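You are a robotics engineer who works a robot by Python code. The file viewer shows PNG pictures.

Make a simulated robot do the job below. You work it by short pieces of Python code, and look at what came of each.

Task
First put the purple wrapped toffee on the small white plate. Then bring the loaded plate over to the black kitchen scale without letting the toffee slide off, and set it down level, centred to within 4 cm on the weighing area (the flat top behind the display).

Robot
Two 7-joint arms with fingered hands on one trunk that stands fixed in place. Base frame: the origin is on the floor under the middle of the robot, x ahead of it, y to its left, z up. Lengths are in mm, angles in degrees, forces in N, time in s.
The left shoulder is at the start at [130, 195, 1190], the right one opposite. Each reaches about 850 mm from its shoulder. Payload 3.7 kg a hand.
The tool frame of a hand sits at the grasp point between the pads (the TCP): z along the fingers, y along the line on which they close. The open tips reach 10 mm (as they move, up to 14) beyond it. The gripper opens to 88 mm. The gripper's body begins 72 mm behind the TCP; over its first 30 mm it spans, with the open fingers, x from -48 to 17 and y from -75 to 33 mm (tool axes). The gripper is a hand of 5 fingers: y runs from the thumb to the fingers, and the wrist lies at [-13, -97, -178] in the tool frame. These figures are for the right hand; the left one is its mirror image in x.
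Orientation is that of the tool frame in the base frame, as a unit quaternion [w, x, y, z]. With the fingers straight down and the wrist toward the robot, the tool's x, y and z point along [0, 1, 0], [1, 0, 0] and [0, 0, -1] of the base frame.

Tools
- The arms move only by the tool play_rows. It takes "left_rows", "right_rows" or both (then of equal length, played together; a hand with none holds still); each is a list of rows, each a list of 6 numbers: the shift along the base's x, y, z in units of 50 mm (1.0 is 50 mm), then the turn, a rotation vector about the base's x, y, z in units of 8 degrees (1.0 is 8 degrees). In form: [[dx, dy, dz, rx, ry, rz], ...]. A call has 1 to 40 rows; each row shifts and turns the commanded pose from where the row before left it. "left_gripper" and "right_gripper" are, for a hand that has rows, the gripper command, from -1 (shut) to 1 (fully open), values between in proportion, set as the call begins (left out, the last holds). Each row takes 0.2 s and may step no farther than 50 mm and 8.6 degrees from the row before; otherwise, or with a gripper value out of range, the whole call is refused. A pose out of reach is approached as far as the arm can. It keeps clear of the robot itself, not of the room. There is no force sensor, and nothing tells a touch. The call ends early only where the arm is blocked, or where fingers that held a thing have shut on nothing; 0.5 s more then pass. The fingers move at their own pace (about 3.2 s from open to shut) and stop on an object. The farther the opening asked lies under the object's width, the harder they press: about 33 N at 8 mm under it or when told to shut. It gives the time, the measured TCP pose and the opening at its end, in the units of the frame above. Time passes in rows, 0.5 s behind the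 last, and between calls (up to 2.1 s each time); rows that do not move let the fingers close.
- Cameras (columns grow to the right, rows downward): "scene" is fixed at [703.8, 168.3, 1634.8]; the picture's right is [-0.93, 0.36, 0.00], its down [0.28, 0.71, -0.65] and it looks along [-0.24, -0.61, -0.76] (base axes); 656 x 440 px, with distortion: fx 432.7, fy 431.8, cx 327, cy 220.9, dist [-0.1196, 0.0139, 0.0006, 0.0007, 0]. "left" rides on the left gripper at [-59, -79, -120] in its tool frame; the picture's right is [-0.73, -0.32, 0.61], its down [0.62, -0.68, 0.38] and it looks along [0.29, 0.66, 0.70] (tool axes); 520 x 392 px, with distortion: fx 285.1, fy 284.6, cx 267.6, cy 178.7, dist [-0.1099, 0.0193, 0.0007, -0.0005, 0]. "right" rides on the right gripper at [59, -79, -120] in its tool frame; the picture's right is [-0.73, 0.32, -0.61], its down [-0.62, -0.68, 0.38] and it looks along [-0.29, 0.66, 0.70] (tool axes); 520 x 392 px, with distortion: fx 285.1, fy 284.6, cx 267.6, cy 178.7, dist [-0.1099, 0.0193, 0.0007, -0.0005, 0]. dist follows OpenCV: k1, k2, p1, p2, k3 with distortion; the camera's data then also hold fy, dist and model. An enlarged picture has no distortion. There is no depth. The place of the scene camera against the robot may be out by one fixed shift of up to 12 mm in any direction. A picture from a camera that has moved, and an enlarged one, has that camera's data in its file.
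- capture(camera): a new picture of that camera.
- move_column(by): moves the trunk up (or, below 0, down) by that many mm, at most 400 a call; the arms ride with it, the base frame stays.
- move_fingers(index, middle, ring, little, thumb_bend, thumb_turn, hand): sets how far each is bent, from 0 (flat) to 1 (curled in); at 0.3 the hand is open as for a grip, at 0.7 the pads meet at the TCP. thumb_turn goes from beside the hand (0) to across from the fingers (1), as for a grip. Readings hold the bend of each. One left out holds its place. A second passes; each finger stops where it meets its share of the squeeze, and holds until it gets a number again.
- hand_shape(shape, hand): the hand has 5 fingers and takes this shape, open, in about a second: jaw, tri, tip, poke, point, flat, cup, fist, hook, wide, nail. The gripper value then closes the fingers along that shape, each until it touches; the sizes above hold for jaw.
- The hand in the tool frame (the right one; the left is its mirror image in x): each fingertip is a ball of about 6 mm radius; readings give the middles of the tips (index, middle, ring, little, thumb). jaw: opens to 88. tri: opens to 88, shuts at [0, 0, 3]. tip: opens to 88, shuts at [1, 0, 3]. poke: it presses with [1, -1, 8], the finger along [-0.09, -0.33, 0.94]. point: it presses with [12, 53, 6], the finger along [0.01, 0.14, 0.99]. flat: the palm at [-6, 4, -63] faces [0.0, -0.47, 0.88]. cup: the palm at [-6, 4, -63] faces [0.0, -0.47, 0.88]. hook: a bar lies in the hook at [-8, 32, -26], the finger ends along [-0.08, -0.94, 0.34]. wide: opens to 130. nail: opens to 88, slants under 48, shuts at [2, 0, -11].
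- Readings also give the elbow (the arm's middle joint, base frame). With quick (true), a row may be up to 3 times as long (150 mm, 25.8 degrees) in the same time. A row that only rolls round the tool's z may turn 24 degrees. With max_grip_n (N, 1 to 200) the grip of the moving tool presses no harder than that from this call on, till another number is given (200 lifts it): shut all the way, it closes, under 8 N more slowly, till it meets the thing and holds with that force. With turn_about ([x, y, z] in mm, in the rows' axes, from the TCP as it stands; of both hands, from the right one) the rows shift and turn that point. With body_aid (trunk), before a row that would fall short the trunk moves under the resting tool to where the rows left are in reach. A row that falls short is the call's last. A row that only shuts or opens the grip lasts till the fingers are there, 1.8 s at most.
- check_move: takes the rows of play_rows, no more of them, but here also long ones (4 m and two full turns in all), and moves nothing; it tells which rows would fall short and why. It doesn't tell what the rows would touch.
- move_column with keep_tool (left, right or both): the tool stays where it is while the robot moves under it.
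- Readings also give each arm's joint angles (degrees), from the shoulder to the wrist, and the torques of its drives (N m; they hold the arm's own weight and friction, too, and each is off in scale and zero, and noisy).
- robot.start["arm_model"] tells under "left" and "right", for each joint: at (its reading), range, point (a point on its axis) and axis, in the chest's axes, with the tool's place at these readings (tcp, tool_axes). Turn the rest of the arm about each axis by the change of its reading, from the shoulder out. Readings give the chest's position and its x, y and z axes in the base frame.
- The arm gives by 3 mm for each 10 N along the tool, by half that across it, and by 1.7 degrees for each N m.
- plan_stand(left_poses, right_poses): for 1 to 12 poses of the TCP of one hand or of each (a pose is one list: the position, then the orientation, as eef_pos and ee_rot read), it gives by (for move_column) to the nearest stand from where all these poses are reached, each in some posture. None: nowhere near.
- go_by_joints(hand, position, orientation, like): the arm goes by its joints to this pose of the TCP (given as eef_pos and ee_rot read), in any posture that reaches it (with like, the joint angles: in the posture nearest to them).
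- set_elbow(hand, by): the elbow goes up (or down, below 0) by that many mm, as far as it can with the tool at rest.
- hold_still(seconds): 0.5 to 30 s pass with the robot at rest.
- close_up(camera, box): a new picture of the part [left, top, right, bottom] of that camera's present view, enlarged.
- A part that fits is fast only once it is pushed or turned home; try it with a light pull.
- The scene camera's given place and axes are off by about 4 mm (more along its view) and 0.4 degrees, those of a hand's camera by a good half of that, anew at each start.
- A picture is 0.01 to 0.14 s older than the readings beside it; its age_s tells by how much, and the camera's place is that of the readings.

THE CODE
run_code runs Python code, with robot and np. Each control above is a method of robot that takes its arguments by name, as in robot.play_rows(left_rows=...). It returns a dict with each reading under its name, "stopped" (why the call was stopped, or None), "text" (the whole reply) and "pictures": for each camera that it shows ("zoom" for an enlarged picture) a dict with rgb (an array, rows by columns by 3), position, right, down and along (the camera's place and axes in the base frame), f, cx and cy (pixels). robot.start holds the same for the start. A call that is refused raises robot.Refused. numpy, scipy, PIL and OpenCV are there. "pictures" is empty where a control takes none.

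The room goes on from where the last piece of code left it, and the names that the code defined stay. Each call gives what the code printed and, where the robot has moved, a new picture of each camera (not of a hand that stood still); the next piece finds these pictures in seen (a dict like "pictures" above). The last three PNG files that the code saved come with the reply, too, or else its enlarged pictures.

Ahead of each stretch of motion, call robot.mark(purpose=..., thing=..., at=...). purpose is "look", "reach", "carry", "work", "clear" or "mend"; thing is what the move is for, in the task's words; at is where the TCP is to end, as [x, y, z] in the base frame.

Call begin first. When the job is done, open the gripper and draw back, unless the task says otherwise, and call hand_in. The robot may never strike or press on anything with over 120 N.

Request:
begin()

```text
The code runs in /workdir/runs/start0.
time_s: 0.0
left_eef_pos: [525.2, -72.3, 1170.1]
left_ee_rot: [0.001, 0.707, 0.707, -0.001]
left_gripper_width: 88.0
left_shape: jaw
left_bend: [0.3, 0.3, 0.3, 0.3, 0.3, 0.97]
left_fingertips: [[-4.8, 49.7, 2.2], [8.4, 50.1, 2.7], [23.2, 50.5, 0.1], [36.0, 48.2, -16.2], [-0.3, -49.8, 1.4]]
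left_joint angles: [109.6, 9.2, -65.5, 108.5, 62.0, -115.2, 85.8]
left_joint torques: [13.42, 0.24, 8.26, -0.39, -0.56, -0.1, 0.06]
left_elbow: [461.8, 221.4, 1226.0]
right_eef_pos: [362.0, -475.7, 1118.7]
right_ee_rot: [0.0, 0.708, 0.706, -0.001]
right_gripper_width: 87.6
right_shape: jaw
right_bend: [0.3, 0.3, 0.3, 0.3, 0.3, 0.97]
right_fingertips: [[4.7, 48.7, 2.0], [-9.1, 50.3, 3.1], [-23.7, 51.0, 0.0], [-35.7, 48.8, -15.9], [-0.6, -50.3, 1.5]]
right_joint angles: [-3.4, 58.0, 71.7, 127.0, 82.5, -109.3, 6.6]
right_joint torques: [1.73, 13.19, 5.05, 0.21, 0.08, 0.5, 0.0]
right_elbow: [88.7, -492.1, 1044.6]
trunk travel left (down, up): [-211.0, 205.0]
chest position: [111.1, 0.2, 1196.0]
chest axes: [[0.963, -0.0004, -0.2693], [0.0004, 1.0, 0.0], [0.2693, -0.0001, 0.963]]
at 0 s; pictures: scene, right, left
```

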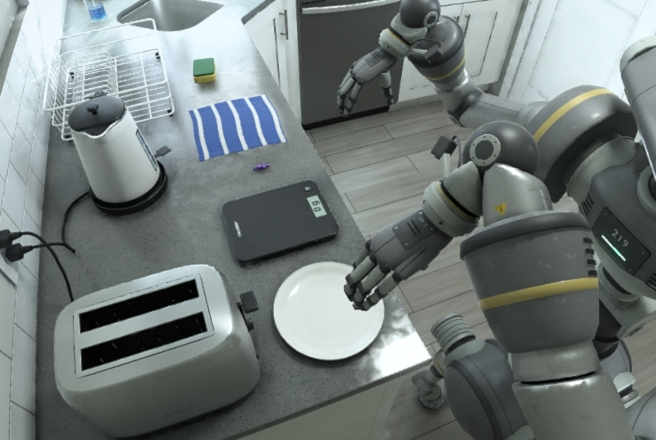

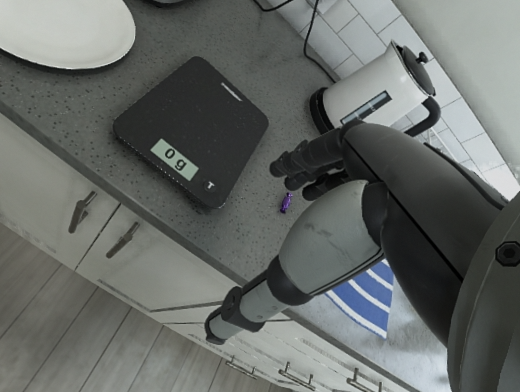

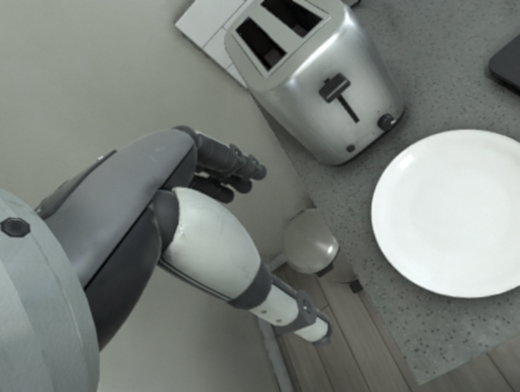

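```python
import pprint
s=robot.start
for k,v in s.items():
    if k not in('pictures','text'): print(k, v)
for c,p in s['pictures'].items():
    print(c,{k:v for k,v in p.items() if k!='rgb'})
z1=robot.close_up(camera='scene',box=[200,140,420,380])
z2=robot.close_up(camera='scene',box=[230,145,290,190])
z3=robot.close_up(camera='right',box=[250,170,330,230])
print(z1['text'])
print({k:v for k,v in z1['pictures']['zoom'].items() if k!='rgb'}, z1['pictures']['zoom']['rgb'].shape)
```

```text
stopped None
time_s 0.0
left_eef_pos [525.2, -72.3, 1170.1]
left_ee_rot [0.001, 0.707, 0.707, -0.001]
left_gripper_width 88.0
left_shape jaw
left_bend [0.3, 0.3, 0.3, 0.3, 0.3, 0.97]
left_fingertips [[-4.8, 49.7, 2.2], [8.4, 50.1, 2.7], [23.2, 50.5, 0.1], [36.0, 48.2, -16.2], [-0.3, -49.8, 1.4]]
left_joint angles [109.6, 9.2, -65.5, 108.5, 62.0, -115.2, 85.8]
left_joint torques [13.42, 0.24, 8.26, -0.39, -0.56, -0.1, 0.06]
left_elbow [461.8, 221.4, 1226.0]
right_eef_pos [362.0, -475.7, 1118.7]
right_ee_rot [0.0, 0.708, 0.706, -0.001]
right_gripper_width 87.6
right_shape jaw
right_bend [0.3, 0.3, 0.3, 0.3, 0.3, 0.97]
right_fingertips [[4.7, 48.7, 2.0], [-9.1, 50.3, 3.1], [-23.7, 51.0, 0.0], [-35.7, 48.8, -15.9], [-0.6, -50.3, 1.5]]
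right_joint angles [-3.4, 58.0, 71.7, 127.0, 82.5, -109.3, 6.6]
right_joint torques [1.73, 13.19, 5.05, 0.21, 0.08, 0.5, 0.0]
right_elbow [88.7, -492.1, 1044.6]
trunk travel left (down, up) [-211.0, 205.0]
chest position [111.1, 0.2, 1196.0]
chest axes [[0.963, -0.0004, -0.2693], [0.0004, 1.0, 0.0], [0.2693, -0.0001, 0.963]]
arm_model {'left': {'at': [109.6, 9.18, -65.52, 108.54, 62.01, -115.17, 85.77], 'range': [[-66.0, 170.0], [-23.0, 147.0], [-147.0, 147.0], [2.0, 144.0], [-164.0, 164.0], [-115.0, 115.0], [-172.0, 172.0]], 'point': [[20.0, 125.0, 0.0], [20.0, 195.0, 0.0], [112.8, 210.9, 33.1], [329.4, 221.1, 123.4], [326.6, 128.4, 167.5], [264.4, -60.2, 232.5], [308.1, -60.2, 199.1]], 'axis': [[0.0, -1.0, 0.0], [-0.3354, 0.0, 0.9421], [-0.93, -0.1596, -0.3311], [0.3675, -0.4091, -0.8352], [0.2977, 0.9026, -0.311], [-0.6055, -0.0733, -0.7924], [-0.7946, 0.0002, 0.6071]], 'slides': [False, False, False, False, False, False, False], 'tcp': [405.6, -72.8, 87.3], 'tool_axes': [[0.0004, 1.0, 0.0002], [0.9631, -0.0004, 0.2692], [0.2692, 0.0001, -0.9631]]}, 'right': {'at': [-3.36, 58.02, 71.66, 126.96, 82.51, -109.31, 6.61], 'range': [[-66.0, 170.0], [-23.0, 147.0], [-147.0, 147.0], [2.0, 144.0], [-164.0, 164.0], [-115.0, 115.0], [-172.0, 172.0]], 'point': [[20.0, -125.0, 0.0], [20.0, -195.0, 0.0], [16.9, -279.7, -52.8], [20.5, -492.4, -152.4], [56.5, -511.1, -58.0], [120.7, -488.5, 139.5], [164.4, -488.5, 106.1]], 'axis': [[0.0, -1.0, 0.0], [-0.9983, 0.0, 0.0587], [-0.0311, -0.8482, -0.5287], [-0.9319, -0.1666, 0.3221], [0.3074, 0.1084, 0.9454], [0.0694, -0.9934, 0.0913], [0.7941, -0.0004, -0.6078]], 'slides': [False, False, False, False, False, False, False], 'tcp': [261.7, -476.0, -5.8], 'tool_axes': [[0.0006, 1.0, 0.0001], [0.9633, -0.0006, 0.2684], [0.2684, -0.0001, -0.9633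]]}}
scene {'position': array([ 703.8,  168.3, 1634.8]), 'right': array([-0.9316,  0.3636,  0.    ]), 'down': array([ 0.2763,  0.7079, -0.65  ]), 'along': array([-0.2364, -0.6056, -0.7599]), 'f': 432.7, 'cx': 327.0, 'cy': 220.9, 'fy': 431.8, 'dist': array([-0.1196,  0.0139,  0.0006,  0.0007,  0.    ]), 'model': 'radial', 'age_s': 0.039}
right {'position': array([ 281.6, -417.5, 1241.1]), 'right': array([ 0.322 , -0.7263,  0.6072]), 'down': array([-0.682 , -0.6229, -0.3834]), 'along': array([ 0.6566, -0.2906, -0.696 ]), 'f': 285.1, 'cx': 267.6, 'cy': 178.7, 'fy': 284.6, 'dist': array([-0.1099,  0.0193,  0.0007, -0.0005,  0.    ]), 'model': 'radial', 'age_s': 0.039}
left {'position': array([ 446.4, -132.3, 1291.6]), 'right': array([-0.3231, -0.726 , -0.6071]), 'down': array([-0.6808,  0.6239, -0.3838]), 'along': array([ 0.6574,  0.2893, -0.6957]), 'f': 285.1, 'cx': 267.6, 'cy': 178.7, 'fy': 284.6, 'dist': array([-0.1099,  0.0193,  0.0007, -0.0005,  0.    ]), 'model': 'radial', 'age_s': 0.047}
1.80 times; it has an f, cx and cy of its own
{'position': array([ 703.8,  168.3, 1634.8]), 'right': array([-0.9316,  0.3636,  0.    ]), 'down': array([ 0.2763,  0.7079, -0.65  ]), 'along': array([-0.2364, -0.6056, -0.7599]), 'f': 779.8, 'cx': 360.1, 'cy': 148.4, 'age_s': 0.039} (444, 656, 3)
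at 0 s; pictures: 002_zoom.png, 003_zoom.png, 004_zoom.png
```

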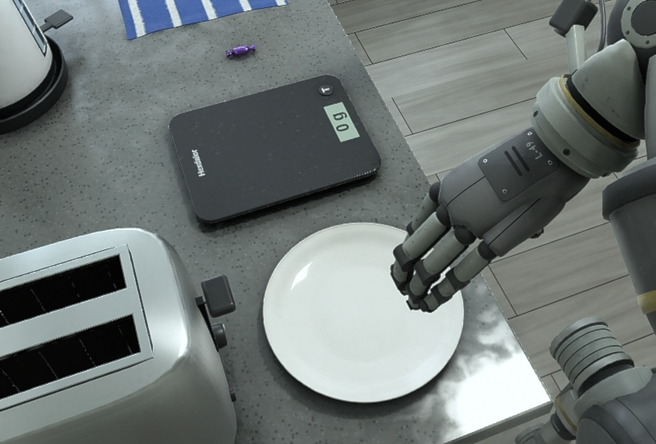

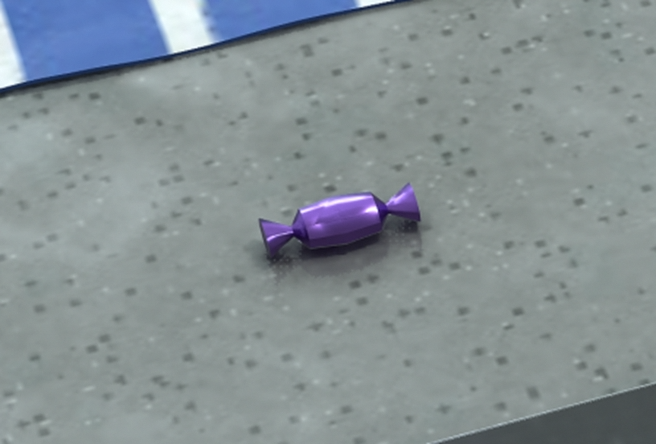

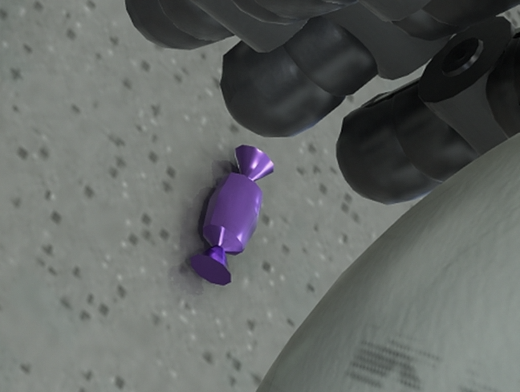

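```python
import cv2
from PIL import Image
from scipy.spatial.transform import Rotation as Rot
def ray(p,u,v):
    fx=p['f']; fy=p.get('fy',fx)
    if p.get('dist') is not None:
        K=np.array([[fx,0,p['cx']],[0,fy,p['cy']],[0,0,1]])
        x,y=cv2.undistortPointsIter(np.array([[[u,v]]],float),K,np.array(p['dist']),None,None,(3,100,1e-9))[0,0]
    else: x=(u-p['cx'])/fx; y=(v-p['cy'])/fy
    d=x*np.array(p['right'])+y*np.array(p['down'])+np.array(p['along'])
    return np.array(p['position'],float), d/np.linalg.norm(d)
def proj(p,X):
    X=np.atleast_2d(X)-np.array(p['position'])
    x=X@np.array(p['right']);y=X@np.array(p['down']);z=X@np.array(p['along'])
    x=x/z;y=y/z
    if p.get('dist') is not None:
        k1,k2,p1,p2,k3=p['dist'];r2=x*x+y*y;g=1+k1*r2+k2*r2*r2+k3*r2**3
        x,y=x*g+2*p1*x*y+p2*(r2+2*x*x), y*g+p1*(r2+2*y*y)+2*p2*x*y
    return np.stack([x*p['f']+p['cx'],y*p.get('fy',p['f'])+p['cy']],1)
def tri(*rs):
    A=np.zeros((3,3));b=np.zeros(3)
    for o,d in rs:
        M=np.eye(3)-np.outer(d,d);A+=M;b+=M@o
    X=np.linalg.solve(A,b)
    return X,[round(float(np.linalg.norm(np.cross(X-o,d))),1) for o,d in rs]
def onz(p,u,v,z):
    o,d=ray(p,u,v);return o+d*(z-o[2])/d[2]
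np.set_printoptions(precision=2,suppress=True)
Z=lambda r:r['pictures']['zoom']
a,b=Z(z2),Z(z3)
print(tri(ray(a,340,220),ray(b,233,213)))
print(tri(ray(a,297,232),ray(b,246,177)))
print(tri(ray(a,386,209),ray(b,217,250)))
z4=robot.close_up(camera='right',box=[100,45,290,220])
z5=robot.close_up(camera='scene',box=[210,170,350,275])
z6=robot.close_up(camera='right',box=[0,0,160,100])
```

```text
(array([ 569.04, -601.96,  928.72]), [7.1, 7.1])
(array([ 580.32, -601.08,  929.5 ]), [6.9, 6.9])
(array([ 557.11, -602.05,  928.1 ]), [7.4, 7.4])
at 0 s; pictures: 005_zoom.png, 006_zoom.png, 007_zoom.png
```

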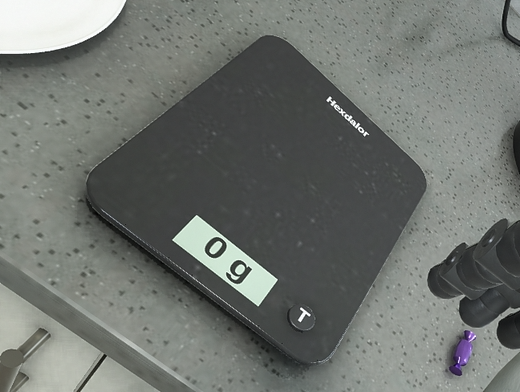

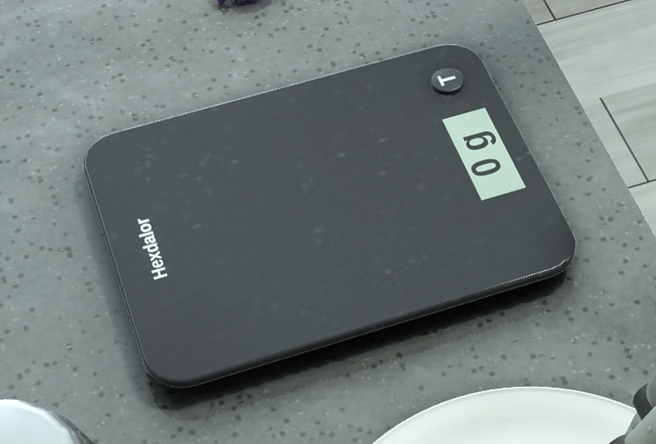

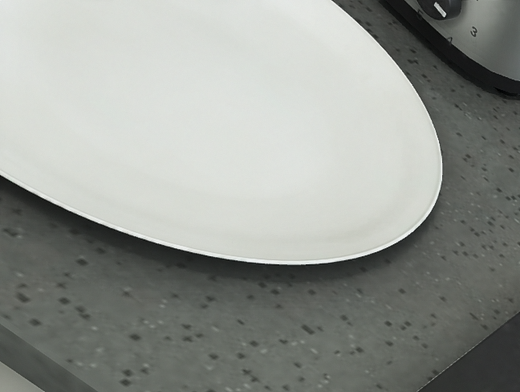

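```python
r4,s5=Z(z4),Z(z5)
cor=[((196,215),(482,200)),((278,279),(442,120)),((257,306),(485,108)),((172,239),(526,187)),((302,316),(447,79))]
for pr,ps in cor: print(tri(ray(r4,*pr),ray(s5,*ps)))
z7=robot.close_up(camera='left',box=[350,115,520,310])
z8=robot.close_up(camera='left',box=[300,20,520,180])
z9=robot.close_up(camera='scene',box=[255,245,440,390])
```

```text
(array([ 503.11, -395.59,  942.56]), [5.5, 5.5])
(array([ 503.75, -454.6 ,  942.86]), [5.8, 5.8])
(array([ 479.44, -454.12,  943.28]), [6.0, 6.0])
(array([ 479.44, -395.24,  943.62]), [5.2, 5.2])
(array([ 491.86, -479.01,  945.55]), [6.3, 6.3])
at 0 s; pictures: 008_zoom.png, 009_zoom.png, 010_zoom.png
```

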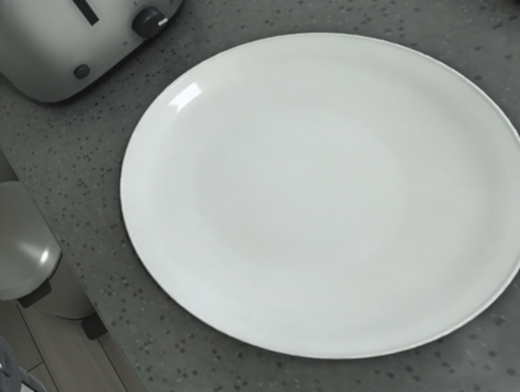

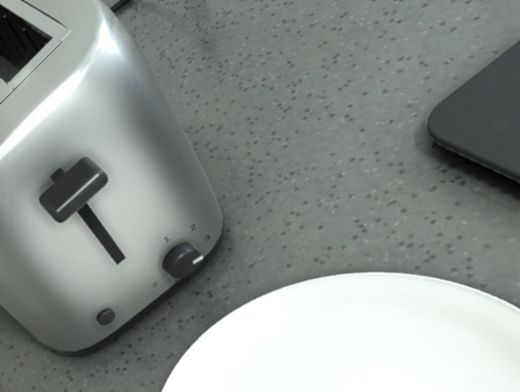

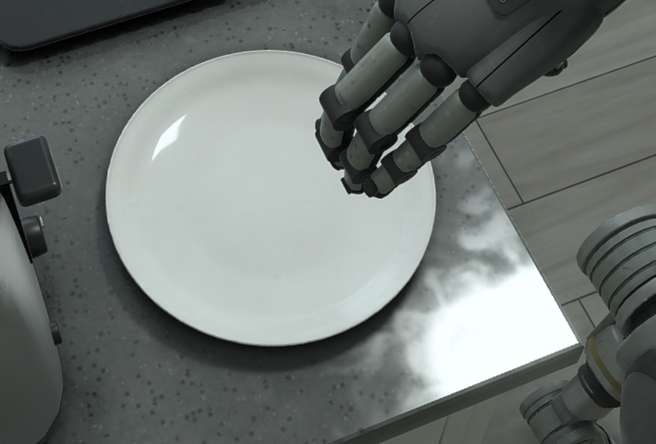

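```python
from scipy.optimize import least_squares
from scipy import ndimage as ndi
l7,s9,r6=Z(z7),Z(z9),Z(z6)
def rim(p,seed,thr,keep):
    g=p['rgb'].astype(float).mean(2)
    pts=[]
    for t in np.radians(np.arange(0,360,3)):
        rr=np.arange(0,400,0.25);u=seed[0]+rr*np.cos(t);v=seed[1]+rr*np.sin(t)
        ok=(u>1)&(u<g.shape[1]-2)&(v>1)&(v<g.shape[0]-2)
        u,v=u[ok],v[ok]
        val=ndi.map_coordinates(g,[v,u],order=1)
        i=np.where(val<thr)[0]
        if len(i) and keep(u[i[0]],v[i[0]]): pts.append((u[i[0]],v[i[0]]))
    return np.array(pts)
pl=rim(l7,(300,200),135,lambda u,v:True)
ps=rim(s9,(260,220),135,lambda u,v:not(u>305 and v<200) and not (u>400))
pr=rim(r6,(250,120),130,lambda u,v:True)
ims=[]
for p,pts in((l7,pl),(s9,ps),(r6,pr)):
    im=p['rgb'].copy()
    for u,v in pts: cv2.circle(im,(int(round(u)),int(round(v))),1,(255,0,0),-1)
    ims.append(im)
def shifted(p,sh):
    q=dict(p);q['position']=np.array(p['position'])+sh;return q
pairs=[(r4,pr_,s5,ps_) for pr_,ps_ in cor]+[(b,(233,213),a,(340,220)),(b,(246,177),a,(297,232)),(b,(217,250),a,(386,209))]
def res(x,usescene=True):
    cx,cy,cz,R=x[:4];sh=x[4:7];out=[]
    for p,pts in((l7,pl),(shifted(s9,sh),ps),(r6,pr)):
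        if not usescene and p['f']==s9['f']: continue
        for u,v in pts:
            X=onz(p,u,v,cz);out.append(np.hypot(X[0]-cx,X[1]-cy)-R)
    for p1,u1,p2,u2 in pairs:
        o1,d1=ray(p1,*u1);o2,d2=ray(shifted(p2,sh),*u2);n=np.cross(d1,d2);out.append(2*(o1-o2)@n/np.linalg.norm(n))
    out+=list(sh*0.02)
    return np.array(out)
for us in(False,True):
    f=least_squares(res,[560,-200,940,100,0,0,0],loss='soft_l1',args=(us,));print(f.x,np.std(f.fun),f.fun[-11:])
for i,im in enumerate(ims):Image.fromarray(im).save(f'rim{i}.png')
```

```text
[ 560.46 -179.64  933.44  100.18   -5.23    1.61  -17.05] 0.44463647624416835 [ 0.06 -0.97  0.6  -0.24  0.39 -0.01 -1.15  1.15 -0.1   0.03 -0.34]
[ 560.5  -179.66  933.42  100.18    0.79   11.81   -9.53] 0.4093186317660245 [-0.67 -1.39  0.09 -1.09  0.09  0.5  -0.62  1.66  0.02  0.24 -0.19]
at 0 s; pictures: rim0.png, rim1.png, rim2.png
```

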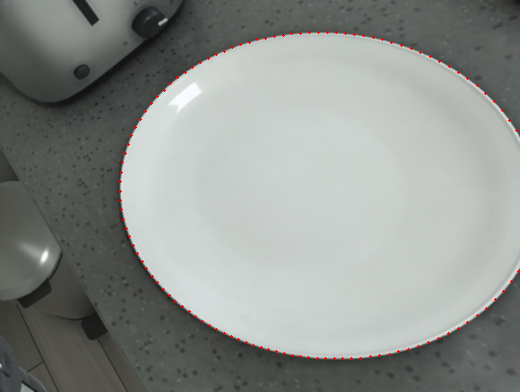

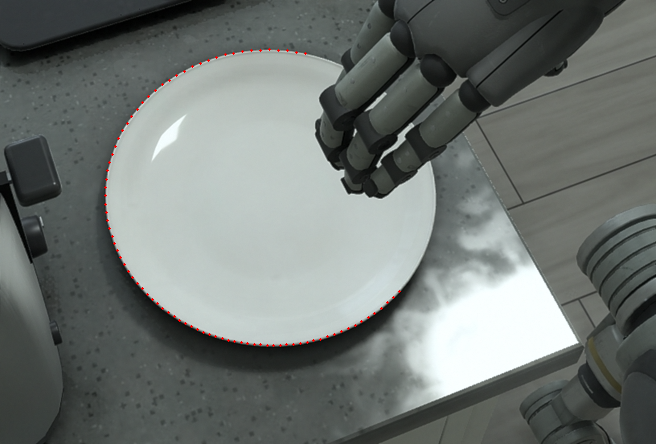

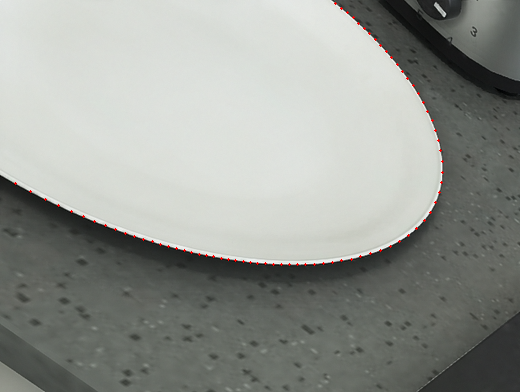

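```python
SH=f.x[4:7].copy(); PL=f.x[:4].copy()
S=lambda p:shifted(p,SH)
for p1,u1,p2,u2 in pairs: print(tri(ray(p1,*u1),ray(S(p2),*u2)))
P0=robot.start['pictures']
def ortho(p,z,x0,x1,y0,y1,res=1.0):
    xs=np.arange(x1,x0,-res);ys=np.arange(y1,y0,-res)
    Y,X=np.meshgrid(ys,xs)
    uv=proj(p,np.stack([X.ravel(),Y.ravel(),np.full(X.size,z)],1)).astype(np.float32)
    return cv2.remap(p['rgb'],uv[:,0].reshape(X.shape),uv[:,1].reshape(X.shape),cv2.INTER_CUBIC)
def hp(im):
    g=im.astype(float).mean(2);return ndi.gaussian_filter(g,1)-ndi.gaussian_filter(g,6)
# counter texture near toffee
for z in range(900,932,2):
    A=hp(ortho(S(a),z,535,600,-590,-565,0.5));B=hp(ortho(b,z,530,605,-595,-560,0.5))
    m=cv2.matchTemplate(B.astype(np.float32),A.astype(np.float32),cv2.TM_CCOEFF_NORMED)
    i=np.unravel_index(m.argmax(),m.shape);print(z,round(m.max(),2),(np.array(i)-10)/2)
z10=robot.close_up(camera='left',box=[340,270,520,392])
z11=robot.close_up(camera='right',box=[0,60,300,330])
z12=robot.close_up(camera='right',box=[40,35,140,100])
```

```text
(array([ 506.25, -390.93,  931.24]), [0.2, 0.2])
(array([ 506.55, -451.29,  931.53]), [0.3, 0.3])
(array([ 482.03, -451.01,  931.37]), [0.0, 0.0])
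(array([ 482.37, -390.65,  931.79]), [0.3, 0.3])
(array([ 494.4 , -476.3 ,  934.06]), [0.0, 0.0])
(array([ 571.22, -600.14,  919.05]), [0.1, 0.1])
(array([ 582.55, -599.13,  919.98]), [0.2, 0.2])
(array([ 559.24, -600.36,  918.24]), [0.4, 0.4])
900 0.17 [3. 4.]
902 0.19 [5.  4.5]
904 0.15 [-0.5 -4. ]
906 0.11 [ 1.5 -3. ]
908 0.78 [-5.  -3.5]
910 0.94 [-3.5 -2.5]
912 0.9 [-1.5 -1. ]
914 0.85 [0.5 0. ]
916 0.77 [2.5 1. ]
918 0.79 [5.  2.5]
920 0.4 [5. 3.]
922 0.33 [5. 4.]
924 0.26 [5. 5.]
926 0.16 [-2.  5.]
928 0.17 [0.5 5. ]
930 0.18 [3. 5.]
at 0 s; pictures: 011_zoom.png, 012_zoom.png, 013_zoom.png
```

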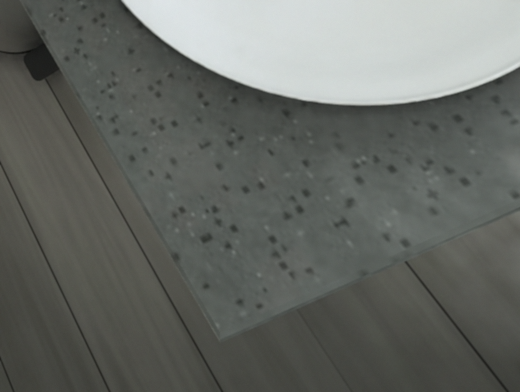

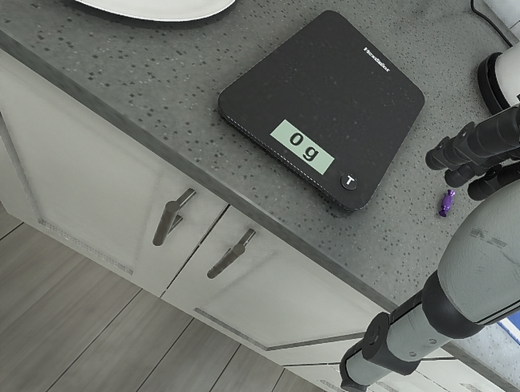

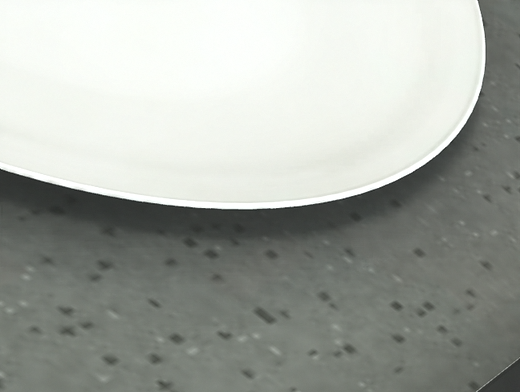

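```python
l10,r11=Z(z10),Z(z11)
print('corner',tri(ray(l10,220,339),ray(S(s9),581,343)))
for z in(913,):
  print(onz(l10,220,339,z),onz(l10,519,209,z),onz(l10,20,5,z))
  print(onz(r11,0,31,z),onz(r11,400,307,z))
def grid(im,x0,x1,y0,y1,res=1.0,st=50):
    im=im.copy()
    for x in range(int(np.ceil(x0/st)*st),x1,st):
        r=int((x1-x)/res);cv2.line(im,(0,r),(im.shape[1],r),(255,255,0),1);cv2.putText(im,str(x),(2,r-2),0,0.4,(255,80,80),1)
    for y in range(int(np.ceil(y0/st)*st),y1,st):
        c=int((y1-y)/res);cv2.line(im,(c,0),(c,im.shape[0]),(255,255,0),1);cv2.putText(im,str(y),(c+2,12),0,0.4,(255,80,80),1)
    return im
bx=(380,900,-780,20)
Image.fromarray(grid(ortho(S(P0['scene']),913,*bx),*bx)).save('m0.png')
bx=(430,730,-560,-280)
Image.fromarray(grid(ortho(S(s5),931.5,*bx,0.5),*bx,0.5)).save('m1.png')
Image.fromarray(grid(ortho(r4,931.5,*bx,0.5),*bx,0.5)).save('m2.png')
l8=Z(z8)
print('lever',tri(ray(l8,72,186),ray(S(s9),31,168)))
print('knob',tri(ray(l8,186,262),ray(S(s9),40,237)))
```

```text
corner (array([426.67, -30.9 , 911.01]), [0.8, 0.8])
[426.07 -30.98 913.  ] [ 425.7 -151.   913. ] [583.39 -28.93 913.  ]
[ 424.68 -210.17  913.  ] [ 425.03 -595.54  913.  ]
lever (array([ 695.61, -159.75, 1070.97]), [0.4, 0.4])
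knob (array([ 700.51, -189.86,  948.18]), [1.2, 1.2])
at 0 s; pictures: m0.png, m1.png, m2.png
```

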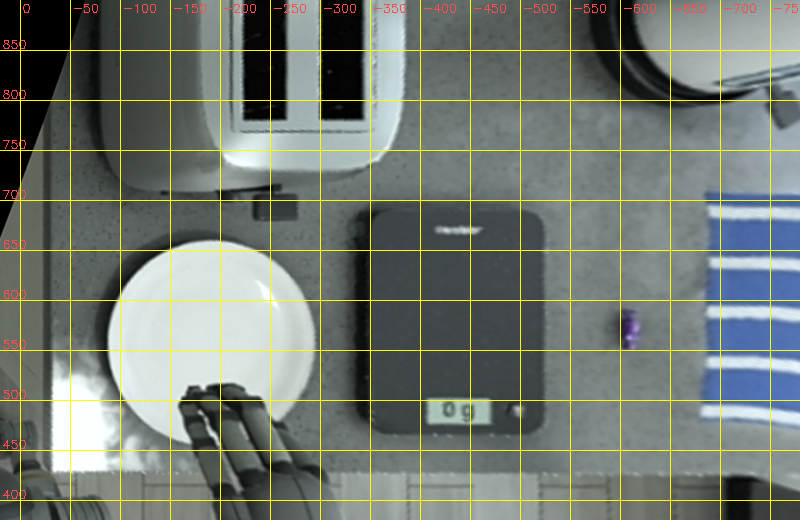

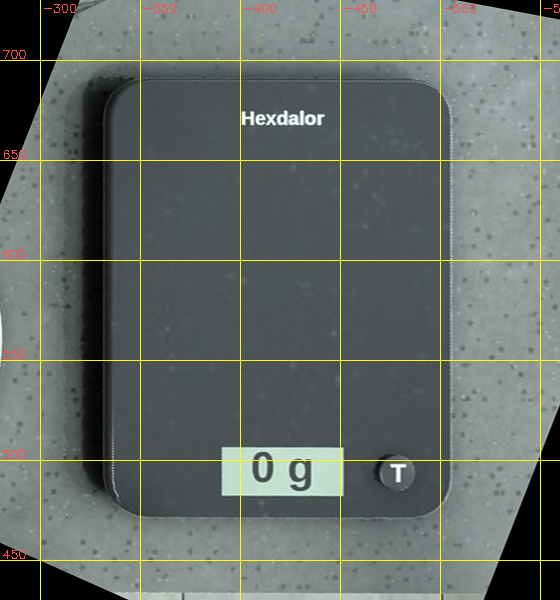

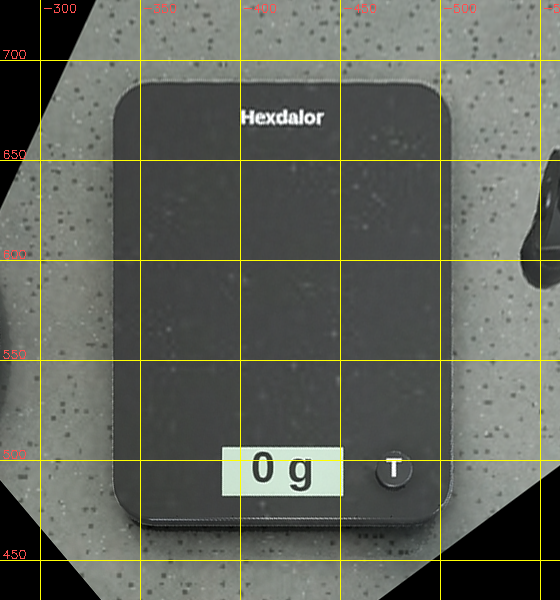

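```python
ZC=912.5; TOF=np.array([571.0,-600.0,919.0]); GOAL=np.array([598.,-421.]); ZS=931.5
last=robot.start
def q2R(q): return Rot.from_quat([q[1],q[2],q[3],q[0]])
def R2q(R): q=R.as_quat(); return [q[3],q[0],q[1],q[2]]
def pose(h,r=None):
    r=r or last; return np.array(r[h+'_eef_pos'],float),q2R(r[h+'_ee_rot'])
def frame(y,z):
    y=np.array(y,float);z=np.array(z,float);return Rot.from_matrix(np.stack([np.cross(y,z),y,z],1))
Rz=lambda d:Rot.from_euler('z',d,degrees=True)
def RL(th,phi=0):
    c,s=np.cos(np.radians(th)),np.sin(np.radians(th));return Rz(phi)*frame([0,-s,c],[0,-c,-s])
def RR(th,phi=0):
    c,s=np.cos(np.radians(th)),np.sin(np.radians(th));return Rz(phi)*frame([0,-s,-c],[0,c,-s])
def torows(ps):
    return [list(map(float,np.r_[(p1-p0)/50,np.degrees((R1*R0.inv()).as_rotvec())/8])) for (p0,R0),(p1,R1) in zip(ps[:-1],ps[1:])]
A=lambda *x:np.array(x,float)
Lp=[pose('left')]+[(A(552,-20,975),RL(45))]*5+[(A(552,-88,928),RL(45)),(A(552,-88,975),RL(45)),(A(590,-329,975),RL(45)),(A(590,-329,947),RL(45)),(A(590,-280,990),RL(45))]
Rp=[pose('right'),(A(571,-600,965),RR(90,3)),(A(571,-600,918),RR(90,3)),(A(571,-600,980),RR(90,3)),(A(560,-185,980),RR(90,3)),(A(560,-185,926),RR(90,3)),(A(569,-272,928),RR(60)),(A(569,-272,975),RR(60)),(A(607,-513,975),RR(60)),(A(607,-513,947),RR(60)),(A(607,-550,990),RR(60))]
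r=robot.check_move(left_rows=torows(Lp),right_rows=torows(Rp));print(r['text']);print(r.keys())
z13=robot.close_up(camera='scene',box=[320,30,430,125])
z14=robot.close_up(camera='scene',box=[330,180,490,320])
```

```text
every row is in reach
left fingertips at the last pose, as now bent (base frame): [[585.0, -317.0, 1024.0], [599.0, -318.0, 1024.0], [613.0, -316.0, 1026.0], [626.0, -303.0, 1036.0], [590.0, -246.0, 955.0]]
right fingertips at the last pose, as now bent (base frame): [[611.0, -592.0, 965.0], [597.0, -592.0, 963.0], [583.0, -594.0, 966.0], [570.0, -600.0, 981.0], [606.0, -506.0, 1015.0]]
dict_keys(['stopped', 'text', 'every row is in reach', 'left fingertips at the last pose, as now bent (base frame)', 'right fingertips at the last pose, as now bent (base frame)', 'pictures'])
at 0 s; pictures: scene, 015_zoom.png, 016_zoom.png
```

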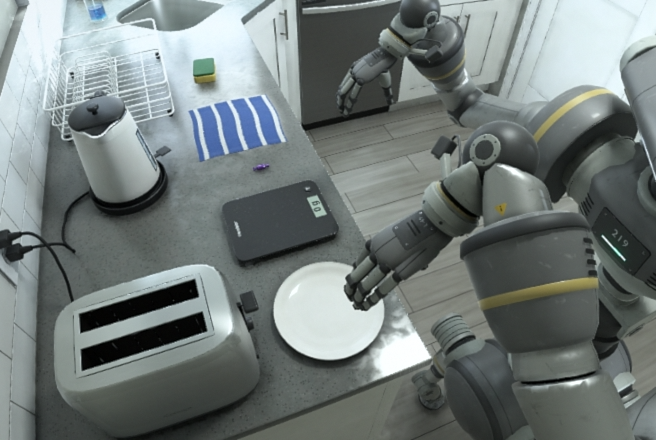

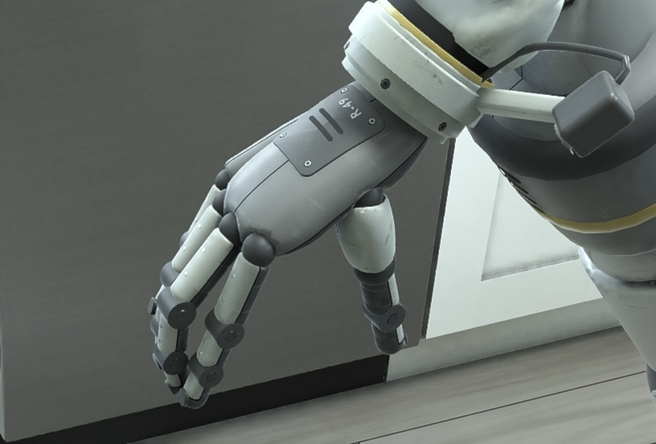

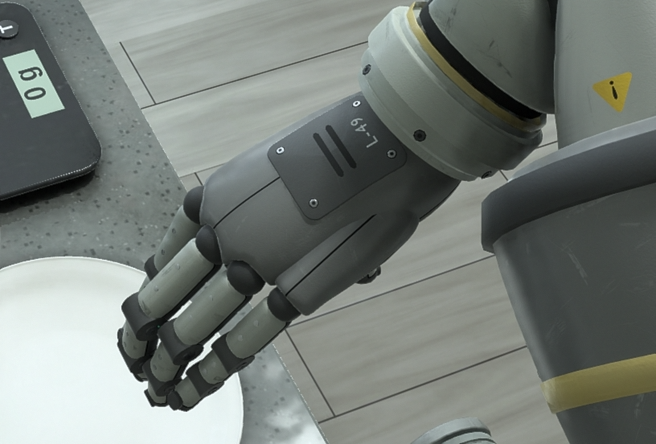

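```python
s13=S(Z(z13))
def ontool(p,u,v,h,xt,r=None):
    P,R=pose(h,r);o,d=ray(p,u,v);o=R.inv().apply(o-P);d=R.inv().apply(d);return o+d*(xt-o[0])/d[0]
P,R=pose('right')
print(proj(s13,P+R.apply(last['right_fingertips'])), proj(s13,P+R.apply([59,-79,-120])),proj(s13,P+R.apply([-13,-97,-178])))
for n,uv,xt in[('MCP',(258,249),12),('PIP',(229,335),15),('DIP',(210,377),13),('tip',(194,398),5),('thumb MCP',(372,205),0),('th2',(377,275),0),('thIP',(394,318),7),('thtip',(391,344),0),('flange lo',(452,138),0),('flange hi',(343,68),-13),('cam',(597,115),59),('camlo',(625,125),59)]:
    print(n,ontool(s13,*uv,'right',xt))
z15=robot.close_up(camera='scene',box=[340,0,500,130])
```

```text
[[192.85 395.43]
 [177.65 381.14]
 [164.12 357.9 ]
 [159.32 312.35]
 [386.92 341.36]] [[553.28 143.98]] [[527.92 -87.87]]
MCP [ 12.   24.7 -69.8]
PIP [ 15.    37.35 -33.02]
DIP [ 13.    44.49 -12.14]
tip [ 5.   48.19  3.25]
thumb MCP [  0.   -34.05 -70.94]
th2 [  0.   -40.6  -35.56]
thIP [  7.   -47.92 -16.16]
thtip [  0.   -52.3    2.98]
flange lo [  0.   -68.97 -94.59]
flange hi [ -13.    -20.73 -127.91]
cam [  59.    -96.94 -128.65]
camlo [  59.   -111.3  -121.69]
at 0 s; pictures: 018_zoom.png
```

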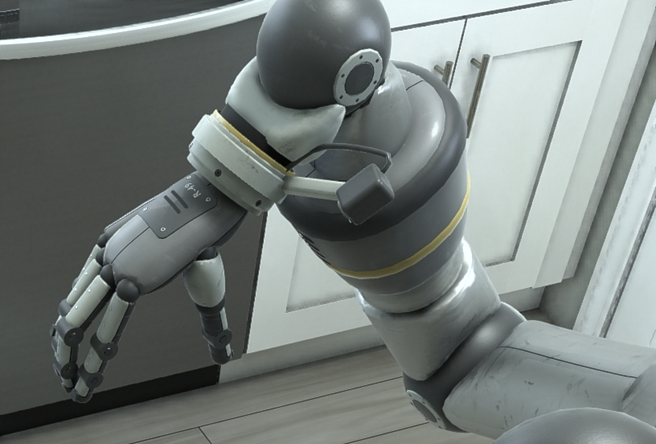

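```python
Ry=lambda d:Rot.from_euler('y',d,degrees=True)
def GR(th,yaw=8): return RR(th)*Ry(yaw)
def GL(th,yaw=8): return Rz(180)*RR(th)*Ry(-yaw)
print(GR(40).apply([-13,-97,-178]),GL(40).apply([13,-97,-178]),GL(40).apply([-59,-79,-120]))
Lp=[pose('left')]+[(A(564,-20,975),GL(40))]*5+[(A(564,-93,935),GL(40)),(A(564,-93,985),GL(40)),(A(602,-334,985),GL(40)),(A(602,-334,945),GL(40)),(A(602,-280,990),GL(40))]
Rp=[pose('right'),(A(571,-600,965),RR(90,3)),(A(571,-600,918),RR(90,3)),(A(571,-600,980),RR(90,3)),(A(560,-185,980),RR(90,3)),(A(560,-185,926),RR(90,3)),(A(564,-267,935),GR(40)),(A(564,-267,985),GR(40)),(A(602,-508,985),GR(40)),(A(602,-508,945),GR(40)),(A(590,-550,990),GR(40))]
r=robot.check_move(left_rows=torows(Lp),right_rows=torows(Rp));print(r['text'])
```

```text
[-37.65 -71.29 186.45] [-37.65  71.29 186.45] [ 41.73  46.54 142.18]
left hand would fall short: row 8, 9 (row 8: joint 2 at its end (1 is at the shoulder); short by 22.0 mm and 0.0 degrees; another posture of the arm reaches the last pose; with body_aid the robot looks for a place from which the rows are in reach)
left fingertips at the last pose, as now bent (base frame): [[607.0, -250.0, 952.0], [593.0, -252.0, 950.0], [579.0, -251.0, 950.0], [564.0, -241.0, 961.0], [602.0, -313.0, 1028.0]]
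right fingertips at the last pose, as now bent (base frame): [[595.0, -581.0, 953.0], [581.0, -579.0, 950.0], [567.0, -580.0, 951.0], [552.0, -589.0, 961.0], [589.0, -517.0, 1029.0]]
at 0 s; pictures: scene
```

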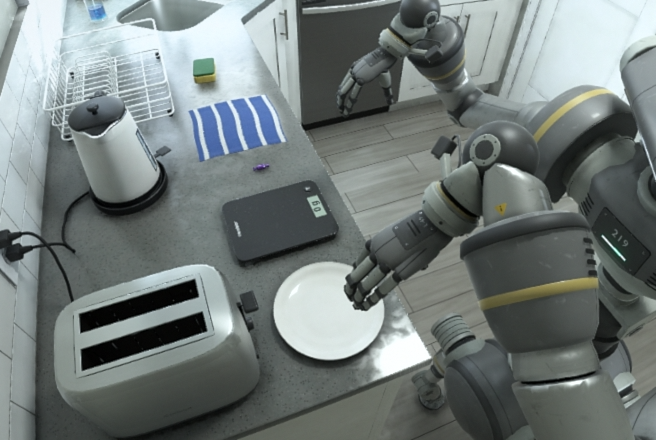

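```python
AM=robot.start['arm_model']
def fk(h,q,r=None):
    r=r or last;m=AM[h];Rt=np.eye(3);t=np.zeros(3);pts=[]
    for i in range(7):
        p=np.array(m['point'][i]);ax=np.array(m['axis'][i]);pts.append(Rt@p+t)
        Ri=Rot.from_rotvec(ax/np.linalg.norm(ax)*np.radians(q[i]-m['at'][i])).as_matrix()
        t=t+Rt@(p-Ri@p);Rt=Rt@Ri
    C=np.array(r['chest axes']).T;c=np.array(r['chest position'])
    return C@(Rt@np.array(m['tcp'])+t)+c,Rot.from_matrix(C@Rt@np.array(m['tool_axes']).T),np.array(pts)@C.T+c
def ik(h,P,R,q0):
    lo,hi=np.array(AM[h]['range']).T
    def e(q):
        p,Rq,_=fk(h,q);return np.r_[p-P,np.degrees((Rq*R.inv()).as_rotvec())*3,(q-q0)*0.003]
    s=least_squares(e,np.clip(q0,lo+.1,hi-.1),bounds=(lo,hi));return s.x,np.linalg.norm(s.fun[:6])
q0=np.array(last['left_joint angles'])
for th in(40,30,25,20):
  for yaw in (8,15):
    q,e=ik('left',A(602,-334,975),GL(th,yaw),q0);print(th,yaw,q,round(e,1),fk('left',q)[2][3])
    Lp=[pose('left'),(A(564,-20,975),GL(th,yaw))]+[(p,GL(th,yaw)) for p in(A(564,-93,935),A(564,-93,975),A(590,-325,975),A(602,-334,975),A(602,-334,945),A(612,-344,975),A(622,-354,975))]
    print('   ',robot.check_move(left_rows=torows(Lp))['text'].split('\n')[0])
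```

```text
40 8 [100.96 -23.   -89.97  47.33  83.32 -70.6  166.31] 15.8 [ 423.97   37.41 1166.68]
    left hand would fall short: row 4, 5, 6, 7, 8 (row 4: joint 2 at its end (1 is at the shoulder); short by 8.0 mm and 0.0 degrees; no clear posture reaches the last pose from here; it does with the tool turned by [-21.0, -16.0, 14.0] degrees about the base axes; with body_aid the robot looks for a place from which the rows are in reach)
40 15 [ 97.36 -23.   -84.73  49.91  71.59 -73.39 172.  ] 14.4 [ 422.33   37.52 1151.02]
    left hand would fall short: row 4, 5, 6, 7, 8 (row 4: joint 2, 7 at its end (1 is at the shoulder); short by 10.0 mm and 0.0 degrees; no clear posture reaches the last pose from here; it does with the tool turned by [-29.0, -6.0, -5.0] degrees about the base axes; with body_aid the robot looks for a place from which the rows are in reach)
30 8 [ 90.41 -23.   -72.39  47.24  66.65 -73.65 162.27] 0.0 [ 417.53   38.7  1121.95]
    left hand would fall short: row 7, 8 (row 7: joint 2 at its end (1 is at the shoulder); short by 21.0 mm and 0.0 degrees; the last pose is in reach with the trunk moved by -100.0 mm; with body_aid the robot looks for a place from which the rows are in reach)
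30 15 [ 85.81 -23.   -68.19  53.01  53.37 -76.29 170.77] 0.0 [ 412.08   39.38 1101.  ]
    left hand would fall short: row 7, 8 (row 7: joint 2, 7 at its end (1 is at the shoulder); short by 9.0 mm and 0.0 degrees; the last pose is in reach with the trunk moved by -50.0 mm; with body_aid the robot looks for a place from which the rows are in reach)
25 8 [ 80.73 -23.   -58.23  52.2   51.81 -76.92 158.9 ] 0.0 [ 405.82   41.54 1080.22]
    left hand would fall short: row 8 (row 8: joint 2 at its end (1 is at the shoulder); short by 10.0 mm and 0.0 degrees; the last pose is in reach with the trunk moved by -50.0 mm; with body_aid the robot looks for a place from which the rows are in reach)
25 15 [ 77.52 -23.   -57.9   57.44  42.74 -77.68 167.2 ] 0.0 [ 399.32   41.63 1065.11]
    left hand would fall short: row 8 (row 8: joint 2, 7 at its end (1 is at the shoulder); short by 4.0 mm and 0.0 degrees; the last pose is in reach with the trunk moved by -50.0 mm; with body_aid the robot looks for a place from which the rows are in reach)
20 8 [ 76.62 -21.48 -55.01  56.15  49.7  -74.78 157.73] 0.0 [ 401.67   50.31 1059.95]
    every row is in reach
20 15 [ 73.68 -21.55 -55.25  61.06  41.06 -75.1  166.24] 0.0 [ 394.38   49.89 1046.22]
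    every row is in reach
at 0 s; pictures: scene
```

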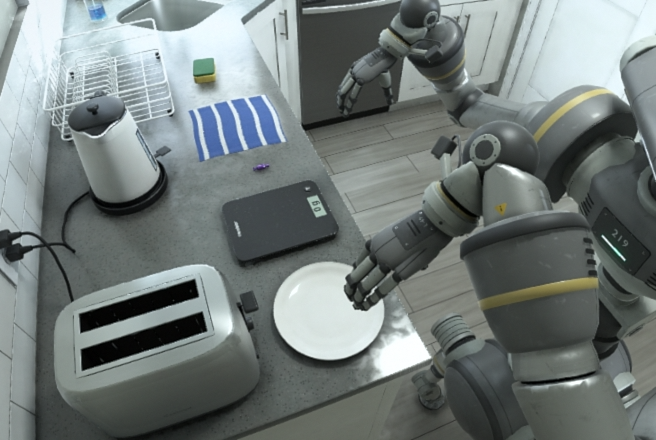

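```python
from scipy.spatial.transform import Slerp
from scipy.special import comb
def ease(t): return 0.5-0.5*np.cos(np.pi*np.clip(t,0,1))
def bez(ps,s):
    n=len(ps)-1;return sum(comb(n,i)*s**i*(1-s)**(n-i)*np.array(p,float) for i,p in enumerate(ps))
def curve(h,ctrl,R1,n,rot=(0,1),start=None):
    P,R=start or pose(h);sl=Slerp([0,1],Rot.concatenate([R,R1 if R1 is not None else R]))
    return [(bez([P]+list(ctrl),ease(t)),sl(float(ease((t-rot[0])/(rot[1]-rot[0]))))) for t in np.linspace(0,1,n+1)]
def show(r,hs=('left','right')):
    print('t',r['time_s'],'stopped',r['stopped'],'chest',r.get('chest position'))
    for h in hs:
        print(h,r[h+'_eef_pos'],r[h+'_ee_rot'],'w',r[h+'_gripper_width'],r[h+'_shape'],r[h+'_bend']);print('  tips',r[h+'_fingertips']);print('  q',r[h+'_joint angles'],'tq',r[h+'_joint torques'],'el',r[h+'_elbow'])
def play(**k):
    global last
    last=robot.play_rows(**k);show(last);return last
gv=lambda w:2*w/88-1
n=16
Lr=torows(curve('left',[A(540,0,1080),A(564,-15,965)],GL(25),n))
Rr=torows(curve('right',[A(571,-600,1070),A(571,-600,960)],RR(90,3),n))
c=robot.check_move(left_rows=Lr,right_rows=Rr);print(c['text'])
print(np.linalg.norm(np.array(Lr)[:,3:],axis=1).max()*8,np.linalg.norm(np.array(Rr)[:,3:],axis=1).max()*8)
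n=21
Lr=torows(curve('left',[A(540,0,1080),A(564,-15,965)],GL(25),n))
Rr=torows(curve('right',[A(571,-600,1070),A(571,-600,960)],RR(90,3),n))
c=robot.check_move(left_rows=Lr,right_rows=Rr);print(c['text'])
mx=np.linalg.norm(np.array(Lr)[:,3:],axis=1).max()*8;print(mx)
if c['text'].startswith('every') and mx<8.6:
    robot.mark(purpose='reach',thing='purple wrapped toffee',at=[571,-600,920])
    last=robot.hand_shape(shape='nail',hand='right')
    play(left_rows=Lr,right_rows=Rr,left_gripper=gv(18),right_gripper=gv(25))
```

```text
every row is in reach
left fingertips at the last pose, as now bent (base frame): [[569.0, 4.0, 921.0], [556.0, 2.0, 919.0], [541.0, 3.0, 919.0], [526.0, 15.0, 927.0], [564.0, -38.0, 1011.0]]
right fingertips at the last pose, as now bent (base frame): [[578.0, -649.0, 959.0], [564.0, -651.0, 958.0], [550.0, -652.0, 961.0], [537.0, -650.0, 977.0], [567.0, -550.0, 960.0]]
10.79219986737462 8.470624668686373
every row is in reach
left fingertips at the last pose, as now bent (base frame): [[569.0, 4.0, 921.0], [555.0, 2.0, 918.0], [541.0, 3.0, 919.0], [526.0, 15.0, 927.0], [564.0, -37.0, 1010.0]]
right fingertips at the last pose, as now bent (base frame): [[578.0, -649.0, 959.0], [564.0, -651.0, 958.0], [550.0, -652.0, 961.0], [537.0, -650.0, 977.0], [568.0, -550.0, 960.0]]
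8.267986825360033
t 5.6 stopped None chest [110.7, 0.2, 1196.4]
left [564.1, -15.0, 967.0] [0.058, -0.035, 0.842, -0.535] w 20.1 jaw [0.62, 0.62, 0.62, 0.62, 0.6, 1.0]
  tips [[-5.5, 15.4, 2.8], [8.9, 15.0, 2.8], [22.6, 15.7, 0.2], [35.2, 17.1, -9.6], [-0.2, -15.8, 2.4]]
  q [79.5, 37.0, -69.1, 110.9, 76.3, -73.2, 164.2] tq [12.86, 1.52, 8.76, 2.19, -0.16, 0.23, -0.02] el [388.4, 371.0, 1074.6]
right [570.9, -600.7, 961.4] [0.0, 1.0, 0.028, 0.001] w 25.2 nail [0.69, 0.93, 0.95, 0.96, 0.5, 1.0]
  tips [[1.0, 18.8, -10.1], [-7.0, -2.9, -38.6], [-20.6, -5.4, -46.8], [-30.1, -7.7, -52.5], [0.7, -18.9, -10.7]]
  q [-41.4, 112.6, 33.5, 80.9, 68.2, -72.7, 104.5] tq [12.25, 7.15, 6.78, -2.69, -0.4, -0.03, -0.01] el [263.9, -497.9, 1247.4]
at 6 s; pictures: scene, right, left
```

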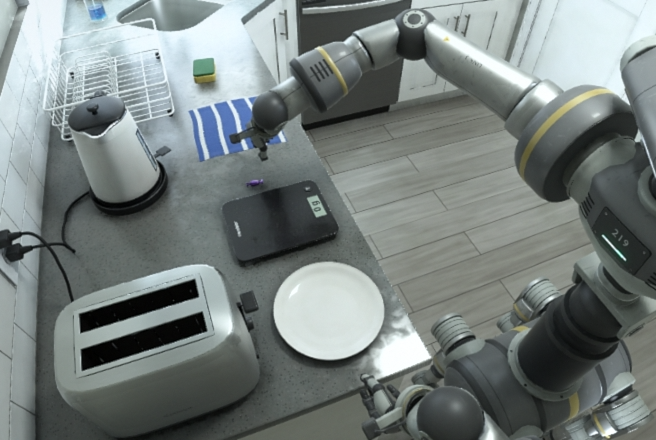

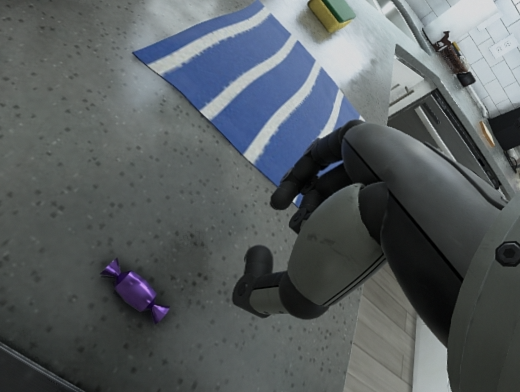

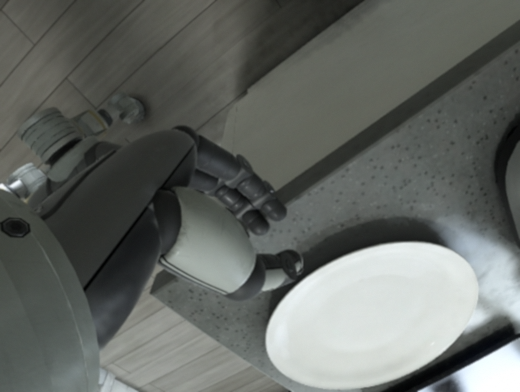

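```python
def purple(p):
    im=p['rgb'].astype(int);m=(im[...,2]-im[...,1]>25)&(im[...,0]-im[...,1]>10)
    lab,n=ndi.label(ndi.binary_closing(m,iterations=2));i=np.argmax(ndi.sum(m,lab,range(1,n+1)))+1
    v,u=np.nonzero(ndi.binary_fill_holes(lab==i));return u,v
for p in([last['pictures']['right']] if 'right' in last['pictures'] else [])+[seen['right']]:
    u,v=purple(p);print(u.mean(),v.mean(),onz(p,u.mean(),v.mean(),919))
y1=robot.close_up(camera='scene',box=[225,150,295,200])
y2=robot.close_up(camera='right',box=[80,240,190,340])
y3=robot.close_up(camera='scene',box=[215,90,325,200])
print(y1.get('time_s'),y1['text'])
rs=[]
for p in(S(Z(y1)),Z(y2)):
    u,v=purple(p);rs.append(ray(p,u.mean(),v.mean()));print(u.mean(),v.mean(),onz(p,u.mean(),v.mean(),919))
print(tri(*rs))
seen1=dict(seen)
```

```text
136.0963944076527 290.5194996320824 [ 597.77 -549.54  919.  ]
None 8.72 times; it has an f, cx and cy of its own
282.1190651906519 292.6263222632226 [ 599.94 -553.34  919.  ]
273.68271419576695 189.54051436043977 [ 597.77 -549.25  919.  ]
(array([ 599.65, -548.16,  924.16]), [1.0, 1.0])
at 6 s; pictures: 035_zoom.png, 036_zoom.png, 037_zoom.png
```

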